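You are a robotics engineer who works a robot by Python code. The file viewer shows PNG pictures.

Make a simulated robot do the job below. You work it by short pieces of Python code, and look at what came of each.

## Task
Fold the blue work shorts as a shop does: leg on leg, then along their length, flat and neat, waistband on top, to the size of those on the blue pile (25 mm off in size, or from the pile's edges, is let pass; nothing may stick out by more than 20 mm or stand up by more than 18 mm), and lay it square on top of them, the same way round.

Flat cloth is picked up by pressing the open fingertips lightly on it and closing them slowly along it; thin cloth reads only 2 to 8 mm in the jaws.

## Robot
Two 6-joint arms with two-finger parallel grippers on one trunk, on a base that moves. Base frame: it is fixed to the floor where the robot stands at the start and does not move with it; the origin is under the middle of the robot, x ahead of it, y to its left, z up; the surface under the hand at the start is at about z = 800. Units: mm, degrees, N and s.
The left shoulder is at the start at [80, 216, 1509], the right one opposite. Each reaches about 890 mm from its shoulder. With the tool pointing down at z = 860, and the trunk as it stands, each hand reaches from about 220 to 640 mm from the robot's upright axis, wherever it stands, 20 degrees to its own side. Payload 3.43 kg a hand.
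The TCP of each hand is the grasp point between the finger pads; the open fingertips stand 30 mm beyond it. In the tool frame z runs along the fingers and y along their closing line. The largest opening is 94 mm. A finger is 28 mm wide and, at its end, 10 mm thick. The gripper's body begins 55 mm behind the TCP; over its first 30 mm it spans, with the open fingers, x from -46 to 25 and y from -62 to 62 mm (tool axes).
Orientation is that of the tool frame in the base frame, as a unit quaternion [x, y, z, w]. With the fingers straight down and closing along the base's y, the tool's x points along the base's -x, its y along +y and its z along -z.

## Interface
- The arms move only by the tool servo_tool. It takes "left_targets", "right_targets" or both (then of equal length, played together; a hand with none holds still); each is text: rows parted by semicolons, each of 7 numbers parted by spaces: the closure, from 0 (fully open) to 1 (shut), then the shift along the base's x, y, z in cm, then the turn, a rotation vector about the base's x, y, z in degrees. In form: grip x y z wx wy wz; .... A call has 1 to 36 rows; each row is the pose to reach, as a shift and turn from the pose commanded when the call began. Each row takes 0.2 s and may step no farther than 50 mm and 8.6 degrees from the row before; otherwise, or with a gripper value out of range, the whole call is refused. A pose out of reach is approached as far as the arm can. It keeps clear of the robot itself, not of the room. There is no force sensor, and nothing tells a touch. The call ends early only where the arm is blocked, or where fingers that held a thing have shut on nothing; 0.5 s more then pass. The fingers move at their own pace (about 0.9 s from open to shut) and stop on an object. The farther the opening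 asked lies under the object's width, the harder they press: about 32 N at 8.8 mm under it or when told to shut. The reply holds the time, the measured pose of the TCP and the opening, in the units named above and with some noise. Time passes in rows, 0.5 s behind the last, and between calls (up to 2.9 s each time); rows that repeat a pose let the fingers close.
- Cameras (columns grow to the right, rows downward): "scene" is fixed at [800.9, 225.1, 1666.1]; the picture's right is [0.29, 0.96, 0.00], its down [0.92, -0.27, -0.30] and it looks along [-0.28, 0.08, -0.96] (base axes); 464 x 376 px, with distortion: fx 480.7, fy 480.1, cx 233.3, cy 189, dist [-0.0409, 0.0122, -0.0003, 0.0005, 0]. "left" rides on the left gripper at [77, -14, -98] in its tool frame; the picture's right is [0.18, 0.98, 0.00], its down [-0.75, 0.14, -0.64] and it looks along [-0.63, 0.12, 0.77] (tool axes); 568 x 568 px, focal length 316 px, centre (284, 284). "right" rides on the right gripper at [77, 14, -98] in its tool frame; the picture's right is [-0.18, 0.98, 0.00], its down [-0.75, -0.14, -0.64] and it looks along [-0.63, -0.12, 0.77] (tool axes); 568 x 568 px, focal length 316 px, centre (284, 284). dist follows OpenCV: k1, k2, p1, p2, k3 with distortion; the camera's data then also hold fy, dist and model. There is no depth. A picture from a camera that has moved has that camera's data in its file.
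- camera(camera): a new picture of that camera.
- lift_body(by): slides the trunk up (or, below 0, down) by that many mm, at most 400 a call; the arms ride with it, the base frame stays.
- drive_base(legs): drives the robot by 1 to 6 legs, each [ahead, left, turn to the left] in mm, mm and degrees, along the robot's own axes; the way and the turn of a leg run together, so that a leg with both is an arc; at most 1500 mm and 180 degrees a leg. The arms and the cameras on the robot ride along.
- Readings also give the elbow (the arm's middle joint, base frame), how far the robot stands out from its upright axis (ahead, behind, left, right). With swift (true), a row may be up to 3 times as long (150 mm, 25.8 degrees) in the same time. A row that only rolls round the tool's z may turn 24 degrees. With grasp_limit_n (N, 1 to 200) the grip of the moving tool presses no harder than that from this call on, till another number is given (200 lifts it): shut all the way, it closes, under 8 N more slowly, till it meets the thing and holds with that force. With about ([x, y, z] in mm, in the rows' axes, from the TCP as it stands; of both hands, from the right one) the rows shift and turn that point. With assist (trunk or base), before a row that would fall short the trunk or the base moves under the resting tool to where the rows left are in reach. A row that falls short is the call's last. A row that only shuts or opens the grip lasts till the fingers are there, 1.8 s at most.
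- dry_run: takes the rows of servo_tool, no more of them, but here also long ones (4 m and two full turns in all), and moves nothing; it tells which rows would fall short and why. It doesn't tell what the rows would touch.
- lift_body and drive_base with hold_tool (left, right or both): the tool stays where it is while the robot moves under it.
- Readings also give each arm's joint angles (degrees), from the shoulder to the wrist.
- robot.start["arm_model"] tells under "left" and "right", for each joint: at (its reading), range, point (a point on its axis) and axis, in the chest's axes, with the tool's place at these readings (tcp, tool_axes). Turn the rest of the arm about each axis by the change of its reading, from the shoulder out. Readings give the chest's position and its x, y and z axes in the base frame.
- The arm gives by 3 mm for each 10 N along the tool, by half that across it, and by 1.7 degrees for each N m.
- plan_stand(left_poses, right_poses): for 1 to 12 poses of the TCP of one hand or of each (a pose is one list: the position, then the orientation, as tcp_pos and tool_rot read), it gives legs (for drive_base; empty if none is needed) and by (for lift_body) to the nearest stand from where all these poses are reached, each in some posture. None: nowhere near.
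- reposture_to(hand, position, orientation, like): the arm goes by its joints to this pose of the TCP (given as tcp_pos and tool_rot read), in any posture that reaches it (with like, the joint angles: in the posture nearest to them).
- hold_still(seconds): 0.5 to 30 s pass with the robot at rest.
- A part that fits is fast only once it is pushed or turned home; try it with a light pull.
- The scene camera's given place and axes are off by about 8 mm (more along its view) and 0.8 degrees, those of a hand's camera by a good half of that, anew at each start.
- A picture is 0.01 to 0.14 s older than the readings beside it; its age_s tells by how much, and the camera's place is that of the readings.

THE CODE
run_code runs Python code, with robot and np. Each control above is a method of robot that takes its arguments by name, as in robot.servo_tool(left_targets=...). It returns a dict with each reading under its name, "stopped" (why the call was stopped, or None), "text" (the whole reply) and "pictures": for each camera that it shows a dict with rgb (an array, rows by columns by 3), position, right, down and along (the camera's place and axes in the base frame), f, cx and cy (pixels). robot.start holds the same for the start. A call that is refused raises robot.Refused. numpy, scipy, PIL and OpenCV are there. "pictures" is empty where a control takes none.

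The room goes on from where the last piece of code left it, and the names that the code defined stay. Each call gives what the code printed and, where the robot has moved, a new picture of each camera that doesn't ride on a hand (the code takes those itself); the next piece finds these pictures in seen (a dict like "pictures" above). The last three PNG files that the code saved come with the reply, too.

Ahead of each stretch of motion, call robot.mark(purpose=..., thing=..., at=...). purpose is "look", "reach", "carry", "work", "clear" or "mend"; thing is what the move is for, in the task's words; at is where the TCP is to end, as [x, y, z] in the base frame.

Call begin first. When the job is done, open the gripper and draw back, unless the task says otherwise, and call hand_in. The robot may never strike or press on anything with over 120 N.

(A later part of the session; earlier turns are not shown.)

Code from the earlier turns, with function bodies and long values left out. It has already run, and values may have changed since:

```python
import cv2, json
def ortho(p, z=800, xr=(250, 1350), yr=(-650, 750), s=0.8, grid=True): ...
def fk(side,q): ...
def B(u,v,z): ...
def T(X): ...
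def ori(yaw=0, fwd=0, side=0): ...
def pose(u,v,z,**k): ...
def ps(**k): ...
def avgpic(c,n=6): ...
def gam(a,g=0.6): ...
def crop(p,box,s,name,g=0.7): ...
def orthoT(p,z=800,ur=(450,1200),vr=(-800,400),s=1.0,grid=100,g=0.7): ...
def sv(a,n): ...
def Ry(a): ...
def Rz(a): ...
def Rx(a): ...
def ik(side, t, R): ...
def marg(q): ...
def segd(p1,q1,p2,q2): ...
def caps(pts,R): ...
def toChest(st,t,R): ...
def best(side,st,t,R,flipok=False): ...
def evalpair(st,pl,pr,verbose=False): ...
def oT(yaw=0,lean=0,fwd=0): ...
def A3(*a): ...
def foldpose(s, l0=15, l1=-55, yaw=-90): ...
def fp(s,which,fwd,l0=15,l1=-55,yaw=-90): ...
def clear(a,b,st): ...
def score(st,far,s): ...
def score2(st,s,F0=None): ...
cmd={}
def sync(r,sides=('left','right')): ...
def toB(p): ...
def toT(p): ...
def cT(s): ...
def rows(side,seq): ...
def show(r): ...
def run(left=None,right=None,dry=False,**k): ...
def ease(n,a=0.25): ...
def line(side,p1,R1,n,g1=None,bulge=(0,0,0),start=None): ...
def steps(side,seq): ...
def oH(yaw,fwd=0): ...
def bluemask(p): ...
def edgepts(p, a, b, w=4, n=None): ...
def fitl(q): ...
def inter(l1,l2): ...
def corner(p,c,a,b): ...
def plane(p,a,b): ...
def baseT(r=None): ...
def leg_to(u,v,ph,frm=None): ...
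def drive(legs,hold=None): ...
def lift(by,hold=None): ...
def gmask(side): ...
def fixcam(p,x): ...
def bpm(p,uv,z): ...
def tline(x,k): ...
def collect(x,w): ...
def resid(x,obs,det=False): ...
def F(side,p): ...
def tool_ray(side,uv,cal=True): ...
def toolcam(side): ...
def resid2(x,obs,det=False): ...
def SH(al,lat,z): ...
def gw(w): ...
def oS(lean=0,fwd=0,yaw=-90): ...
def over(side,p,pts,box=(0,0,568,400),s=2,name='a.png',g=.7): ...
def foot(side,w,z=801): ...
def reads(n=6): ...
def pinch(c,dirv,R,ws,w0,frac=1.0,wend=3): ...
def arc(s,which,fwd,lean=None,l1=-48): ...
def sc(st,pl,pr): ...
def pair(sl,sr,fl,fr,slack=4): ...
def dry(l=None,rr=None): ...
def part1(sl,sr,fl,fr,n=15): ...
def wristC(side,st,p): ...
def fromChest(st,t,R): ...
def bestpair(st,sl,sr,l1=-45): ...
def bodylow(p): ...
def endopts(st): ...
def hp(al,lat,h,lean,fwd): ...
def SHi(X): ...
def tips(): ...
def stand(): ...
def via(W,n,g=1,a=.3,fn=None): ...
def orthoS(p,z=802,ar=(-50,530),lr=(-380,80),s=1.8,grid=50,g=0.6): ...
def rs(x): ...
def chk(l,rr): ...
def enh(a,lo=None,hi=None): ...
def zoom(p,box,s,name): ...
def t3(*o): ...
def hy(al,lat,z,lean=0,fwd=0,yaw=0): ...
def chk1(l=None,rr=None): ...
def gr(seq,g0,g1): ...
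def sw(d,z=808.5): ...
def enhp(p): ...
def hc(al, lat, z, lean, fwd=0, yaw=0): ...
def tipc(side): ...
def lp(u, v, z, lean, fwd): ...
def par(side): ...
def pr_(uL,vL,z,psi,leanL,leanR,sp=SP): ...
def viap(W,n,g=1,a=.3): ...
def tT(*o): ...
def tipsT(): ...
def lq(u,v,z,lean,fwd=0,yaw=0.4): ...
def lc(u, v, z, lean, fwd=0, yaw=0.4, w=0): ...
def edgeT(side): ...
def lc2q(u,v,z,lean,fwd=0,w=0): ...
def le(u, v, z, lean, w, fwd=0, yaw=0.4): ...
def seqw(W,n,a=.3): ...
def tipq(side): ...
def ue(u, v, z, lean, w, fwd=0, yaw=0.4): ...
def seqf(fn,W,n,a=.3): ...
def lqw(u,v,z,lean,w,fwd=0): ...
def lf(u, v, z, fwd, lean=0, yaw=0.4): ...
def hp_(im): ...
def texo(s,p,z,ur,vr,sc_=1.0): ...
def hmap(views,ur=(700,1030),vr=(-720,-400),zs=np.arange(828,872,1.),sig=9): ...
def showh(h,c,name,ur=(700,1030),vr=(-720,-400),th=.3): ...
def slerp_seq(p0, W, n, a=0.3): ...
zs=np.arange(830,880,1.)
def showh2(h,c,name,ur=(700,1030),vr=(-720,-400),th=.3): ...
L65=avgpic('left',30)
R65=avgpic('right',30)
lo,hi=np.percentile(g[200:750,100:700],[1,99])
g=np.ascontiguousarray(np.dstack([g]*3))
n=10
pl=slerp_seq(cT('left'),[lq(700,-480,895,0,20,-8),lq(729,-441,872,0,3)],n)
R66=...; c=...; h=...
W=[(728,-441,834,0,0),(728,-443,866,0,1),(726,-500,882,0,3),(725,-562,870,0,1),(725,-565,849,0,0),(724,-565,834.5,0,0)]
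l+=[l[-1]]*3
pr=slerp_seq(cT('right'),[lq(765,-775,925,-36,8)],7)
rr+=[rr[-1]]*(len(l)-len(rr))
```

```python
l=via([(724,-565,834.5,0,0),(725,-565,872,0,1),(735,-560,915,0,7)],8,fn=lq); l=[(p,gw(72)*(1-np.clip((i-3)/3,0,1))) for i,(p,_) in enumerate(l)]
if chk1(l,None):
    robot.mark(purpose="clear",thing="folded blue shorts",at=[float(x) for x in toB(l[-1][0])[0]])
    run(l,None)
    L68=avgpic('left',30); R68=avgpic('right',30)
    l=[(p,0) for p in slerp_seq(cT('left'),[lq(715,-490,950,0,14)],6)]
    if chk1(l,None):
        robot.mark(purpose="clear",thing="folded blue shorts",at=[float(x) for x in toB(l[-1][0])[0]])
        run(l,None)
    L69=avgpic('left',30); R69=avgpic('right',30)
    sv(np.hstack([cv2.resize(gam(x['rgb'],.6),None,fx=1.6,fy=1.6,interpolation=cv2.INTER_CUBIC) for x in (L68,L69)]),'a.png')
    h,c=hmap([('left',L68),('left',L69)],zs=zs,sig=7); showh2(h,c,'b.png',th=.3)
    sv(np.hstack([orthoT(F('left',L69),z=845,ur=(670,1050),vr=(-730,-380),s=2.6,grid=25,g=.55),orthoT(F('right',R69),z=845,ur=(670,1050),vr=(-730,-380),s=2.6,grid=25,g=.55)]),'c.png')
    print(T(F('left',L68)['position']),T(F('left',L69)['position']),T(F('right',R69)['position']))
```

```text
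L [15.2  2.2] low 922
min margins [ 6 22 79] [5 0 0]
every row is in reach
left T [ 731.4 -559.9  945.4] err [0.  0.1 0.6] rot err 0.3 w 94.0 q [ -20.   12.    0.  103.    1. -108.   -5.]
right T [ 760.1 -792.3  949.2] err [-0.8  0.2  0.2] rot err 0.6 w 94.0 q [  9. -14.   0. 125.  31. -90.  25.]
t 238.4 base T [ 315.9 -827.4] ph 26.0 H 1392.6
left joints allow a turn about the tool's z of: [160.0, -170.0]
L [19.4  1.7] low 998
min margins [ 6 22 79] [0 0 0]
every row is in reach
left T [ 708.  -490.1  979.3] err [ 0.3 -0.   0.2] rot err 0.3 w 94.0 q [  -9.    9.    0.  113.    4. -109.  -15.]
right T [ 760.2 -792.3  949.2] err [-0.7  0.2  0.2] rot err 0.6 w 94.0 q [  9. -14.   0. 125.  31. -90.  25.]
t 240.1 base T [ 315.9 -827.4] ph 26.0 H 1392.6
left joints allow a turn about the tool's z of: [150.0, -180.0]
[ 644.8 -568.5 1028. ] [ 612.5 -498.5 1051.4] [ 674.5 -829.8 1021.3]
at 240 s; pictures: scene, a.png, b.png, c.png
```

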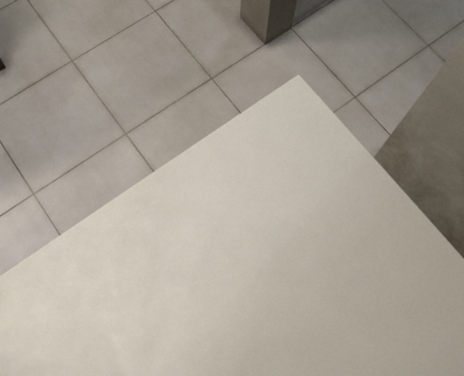

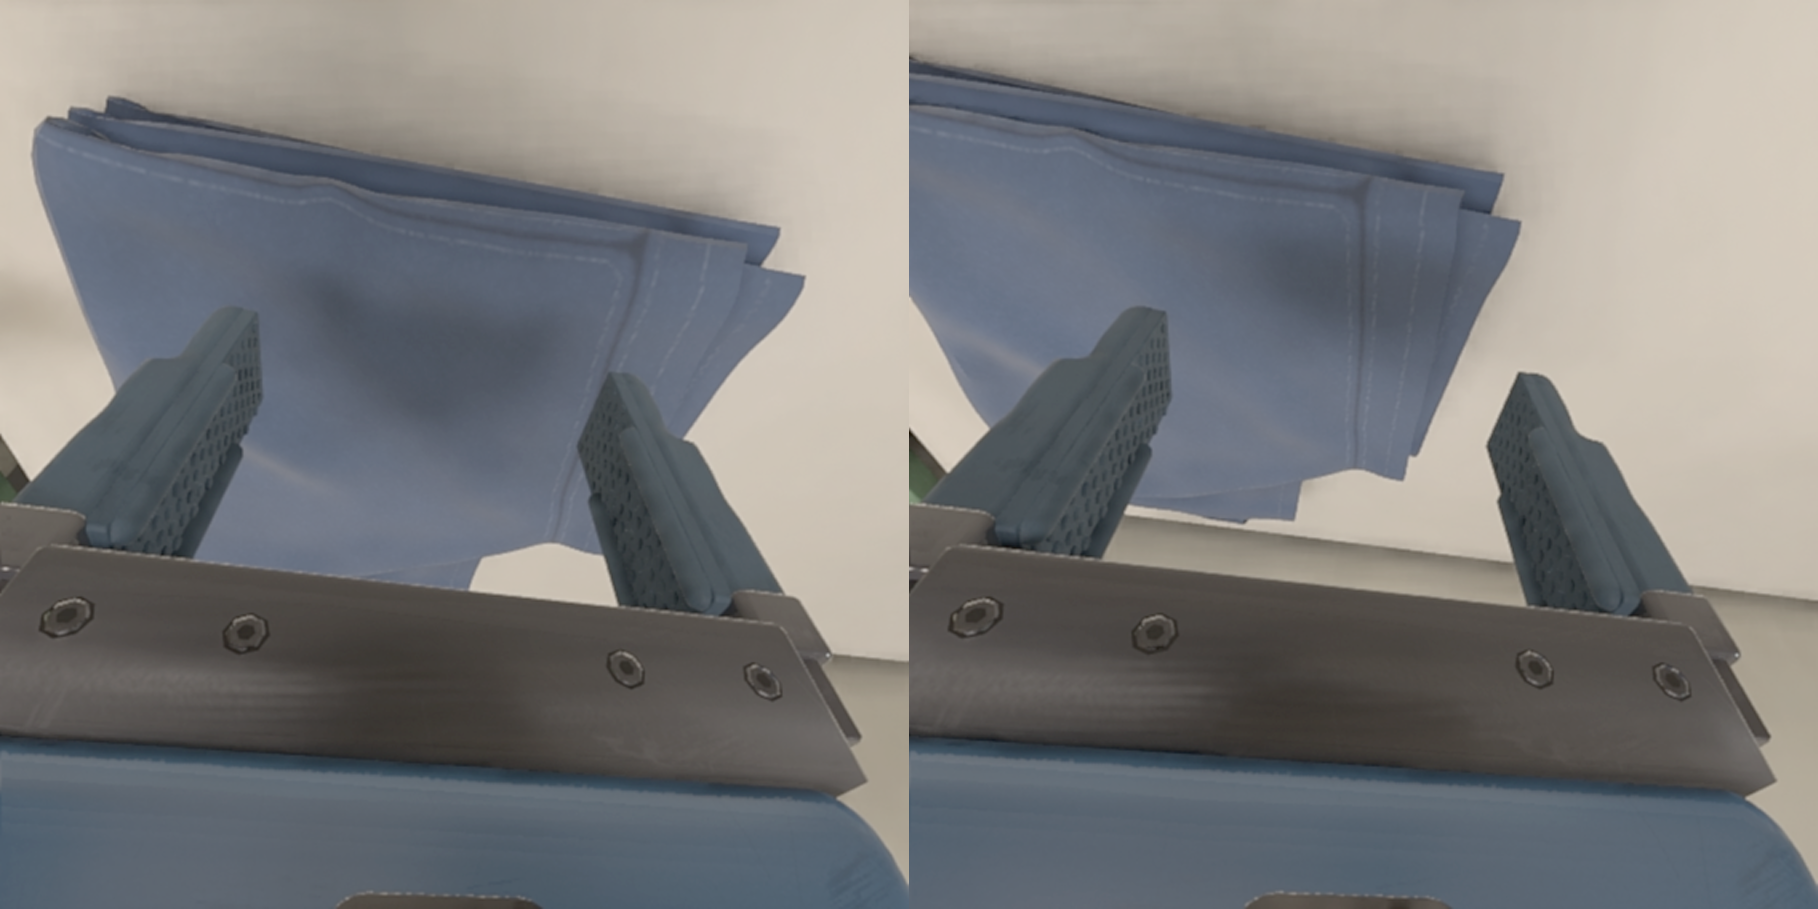

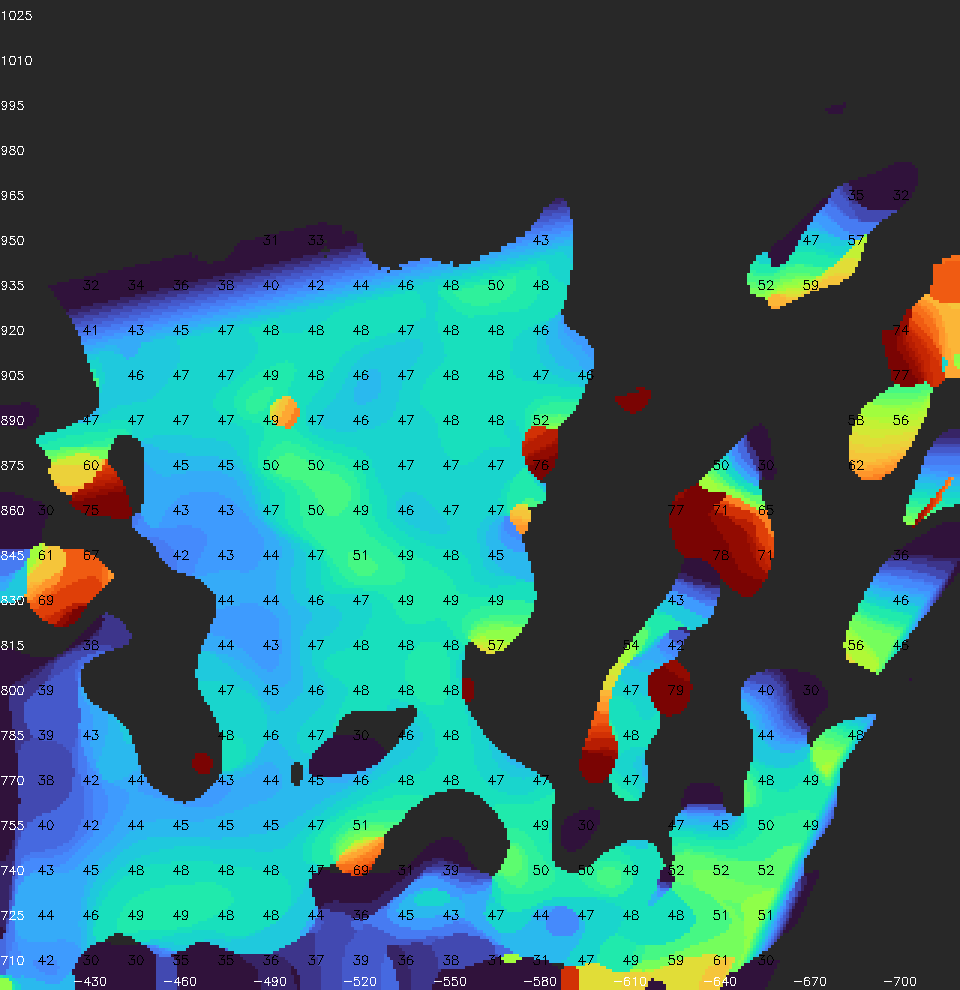

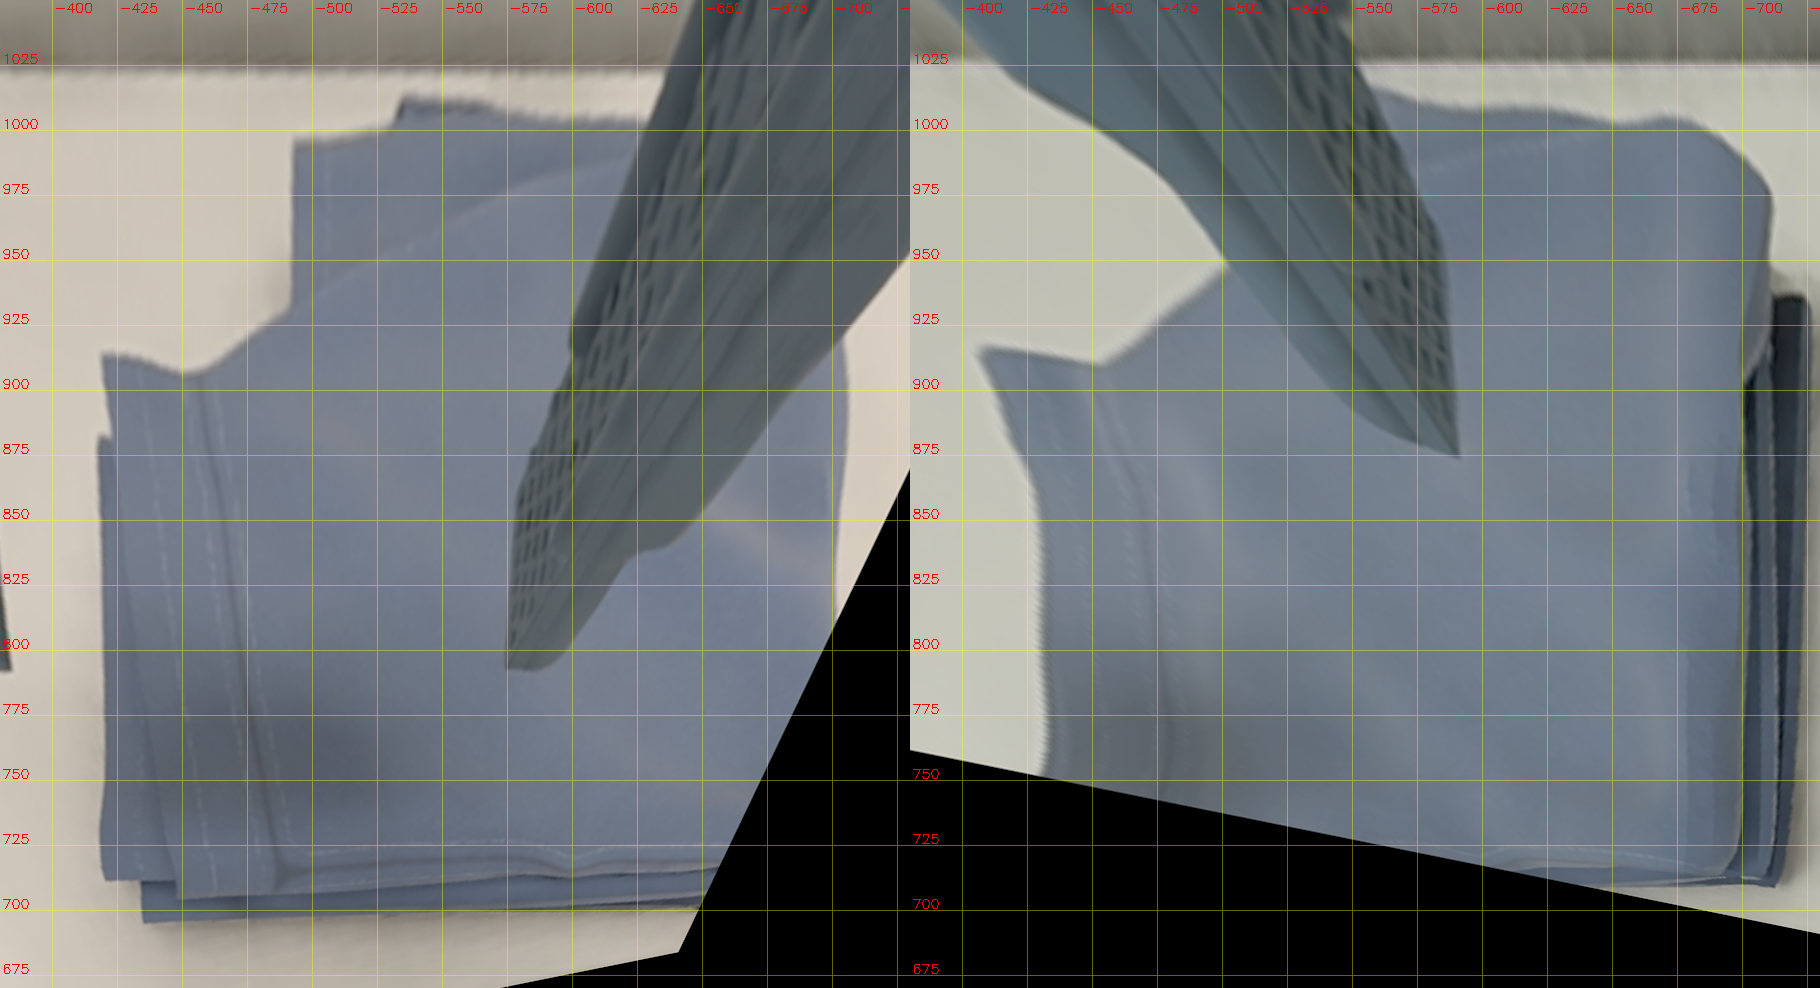

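```python
robot.mark(purpose="clear",thing="folded blue shorts on the pile",at=[float(x) for x in cmd['right'][0]+A3(0,0,100)])
lift(100)
L70=avgpic('left',30); R70=avgpic('right',30)
sv(np.hstack([cv2.resize(gam(x['rgb'],.6),None,fx=1.6,fy=1.6,interpolation=cv2.INTER_CUBIC) for x in (L70,R70)]),'a.png')
h,c=hmap([('right',R66),('right',R69),('right',R70)],zs=zs,sig=7); showh2(h,c,'b.png',th=.3)
sv(np.hstack([orthoT(F('left',L70),z=843,ur=(670,1050),vr=(-730,-380),s=2.6,grid=25,g=.55),orthoT(F('right',R70),z=843,ur=(670,1050),vr=(-730,-380),s=2.6,grid=25,g=.55)]),'c.png')
print(T(F('left',L70)['position']),T(F('right',R70)['position']))
```

```text
left T [ 708.5 -489.7 1078.4] err [ 0.8  0.4 99.3] rot err 0.2 w 94.0 q [  -9.    9.    0.  113.    4. -109.  -15.]
right T [ 760.3 -792.  1048.4] err [-0.6  0.5 99.4] rot err 0.5 w 94.0 q [  9. -13.   0. 125.  31. -90.  25.]
t 241.8 base T [ 315.9 -827.4] ph 26.0 H 1492.1
[ 612.8 -498.3 1150.4] [ 674.8 -829.3 1120.8]
at 242 s; pictures: scene, a.png, b.png, c.png
```

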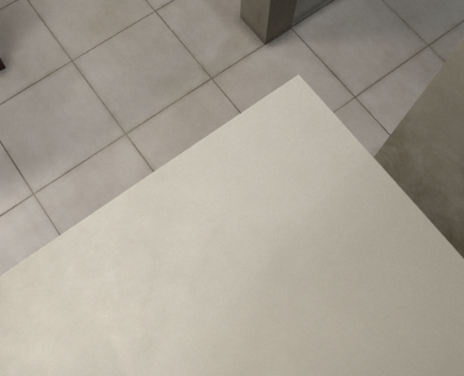

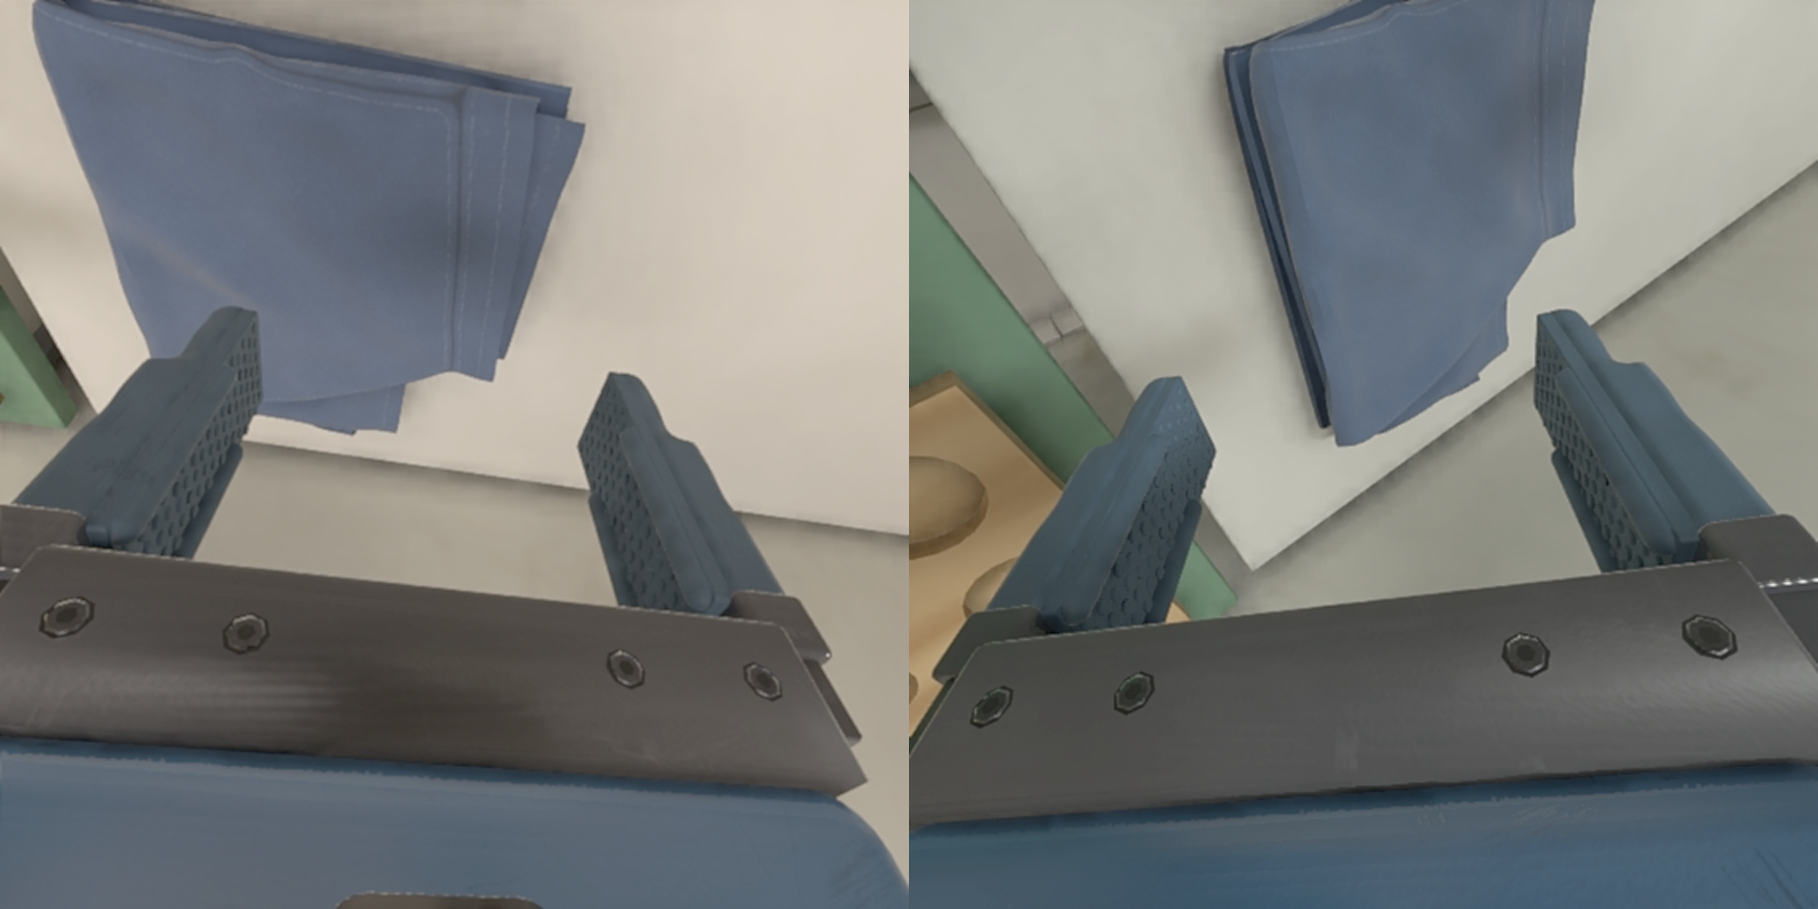

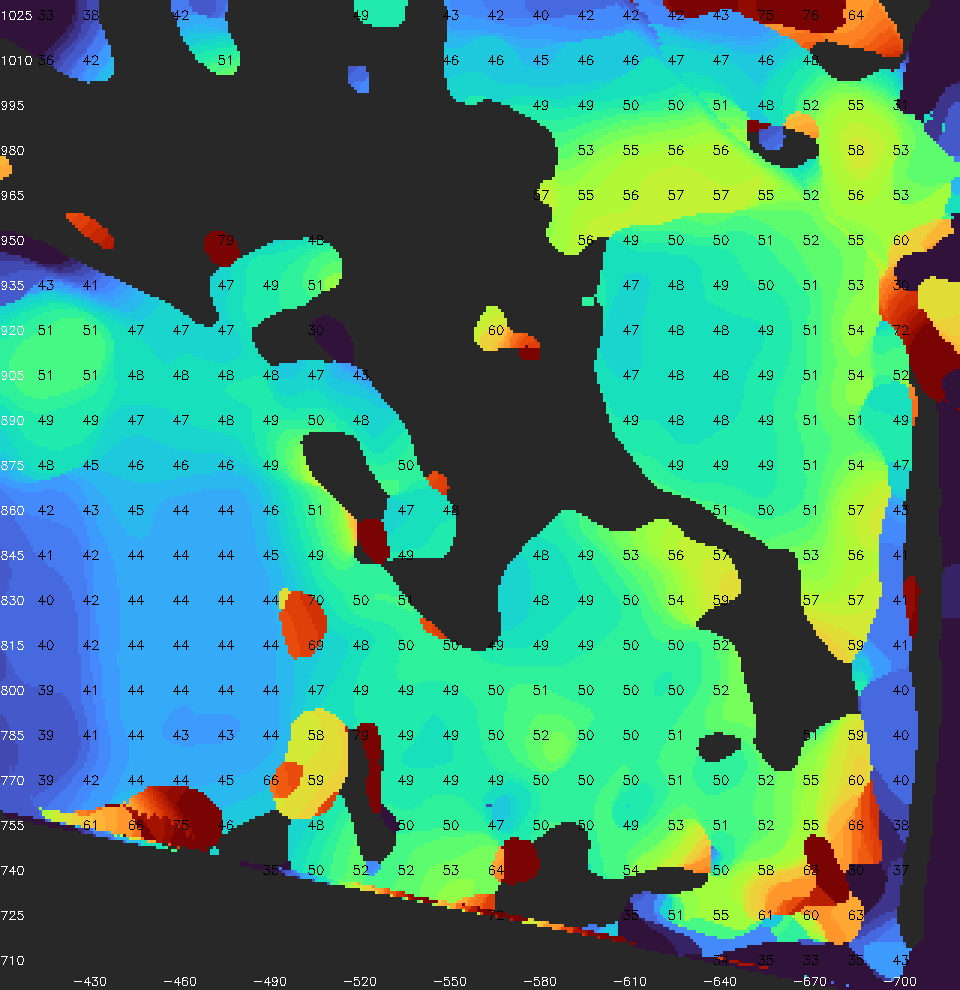

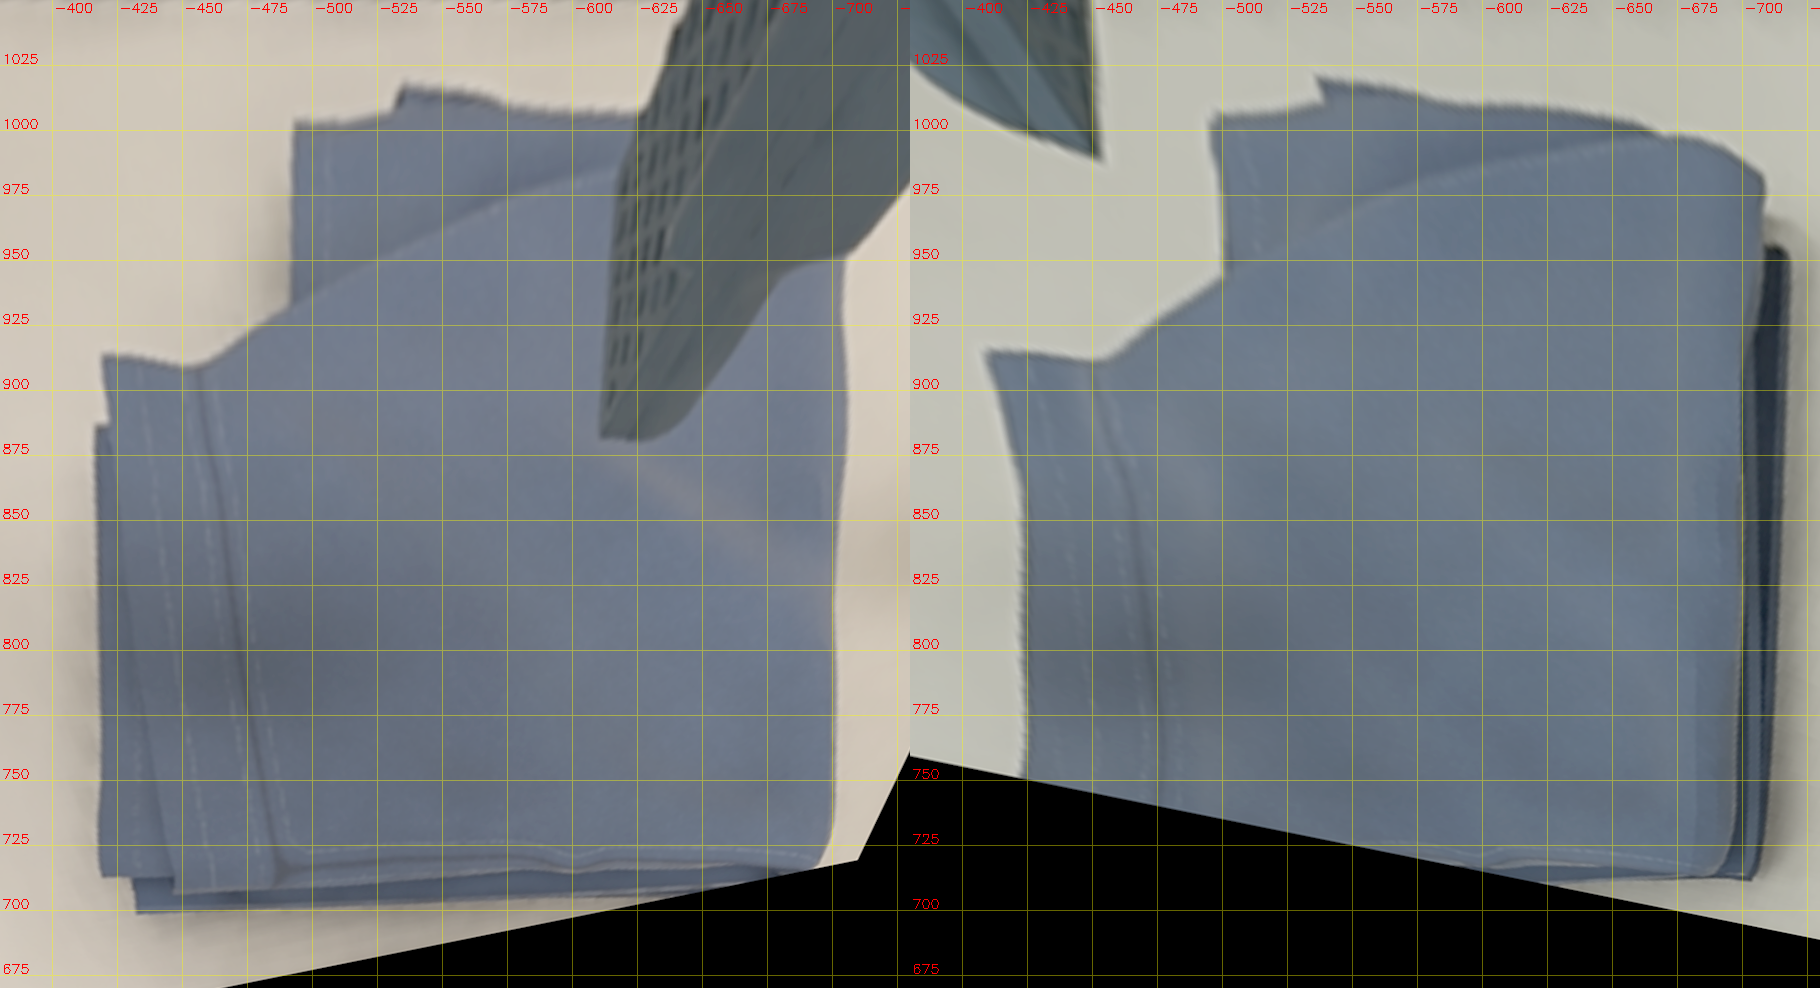

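Request:
hand_in()

```text
Handed in.
```

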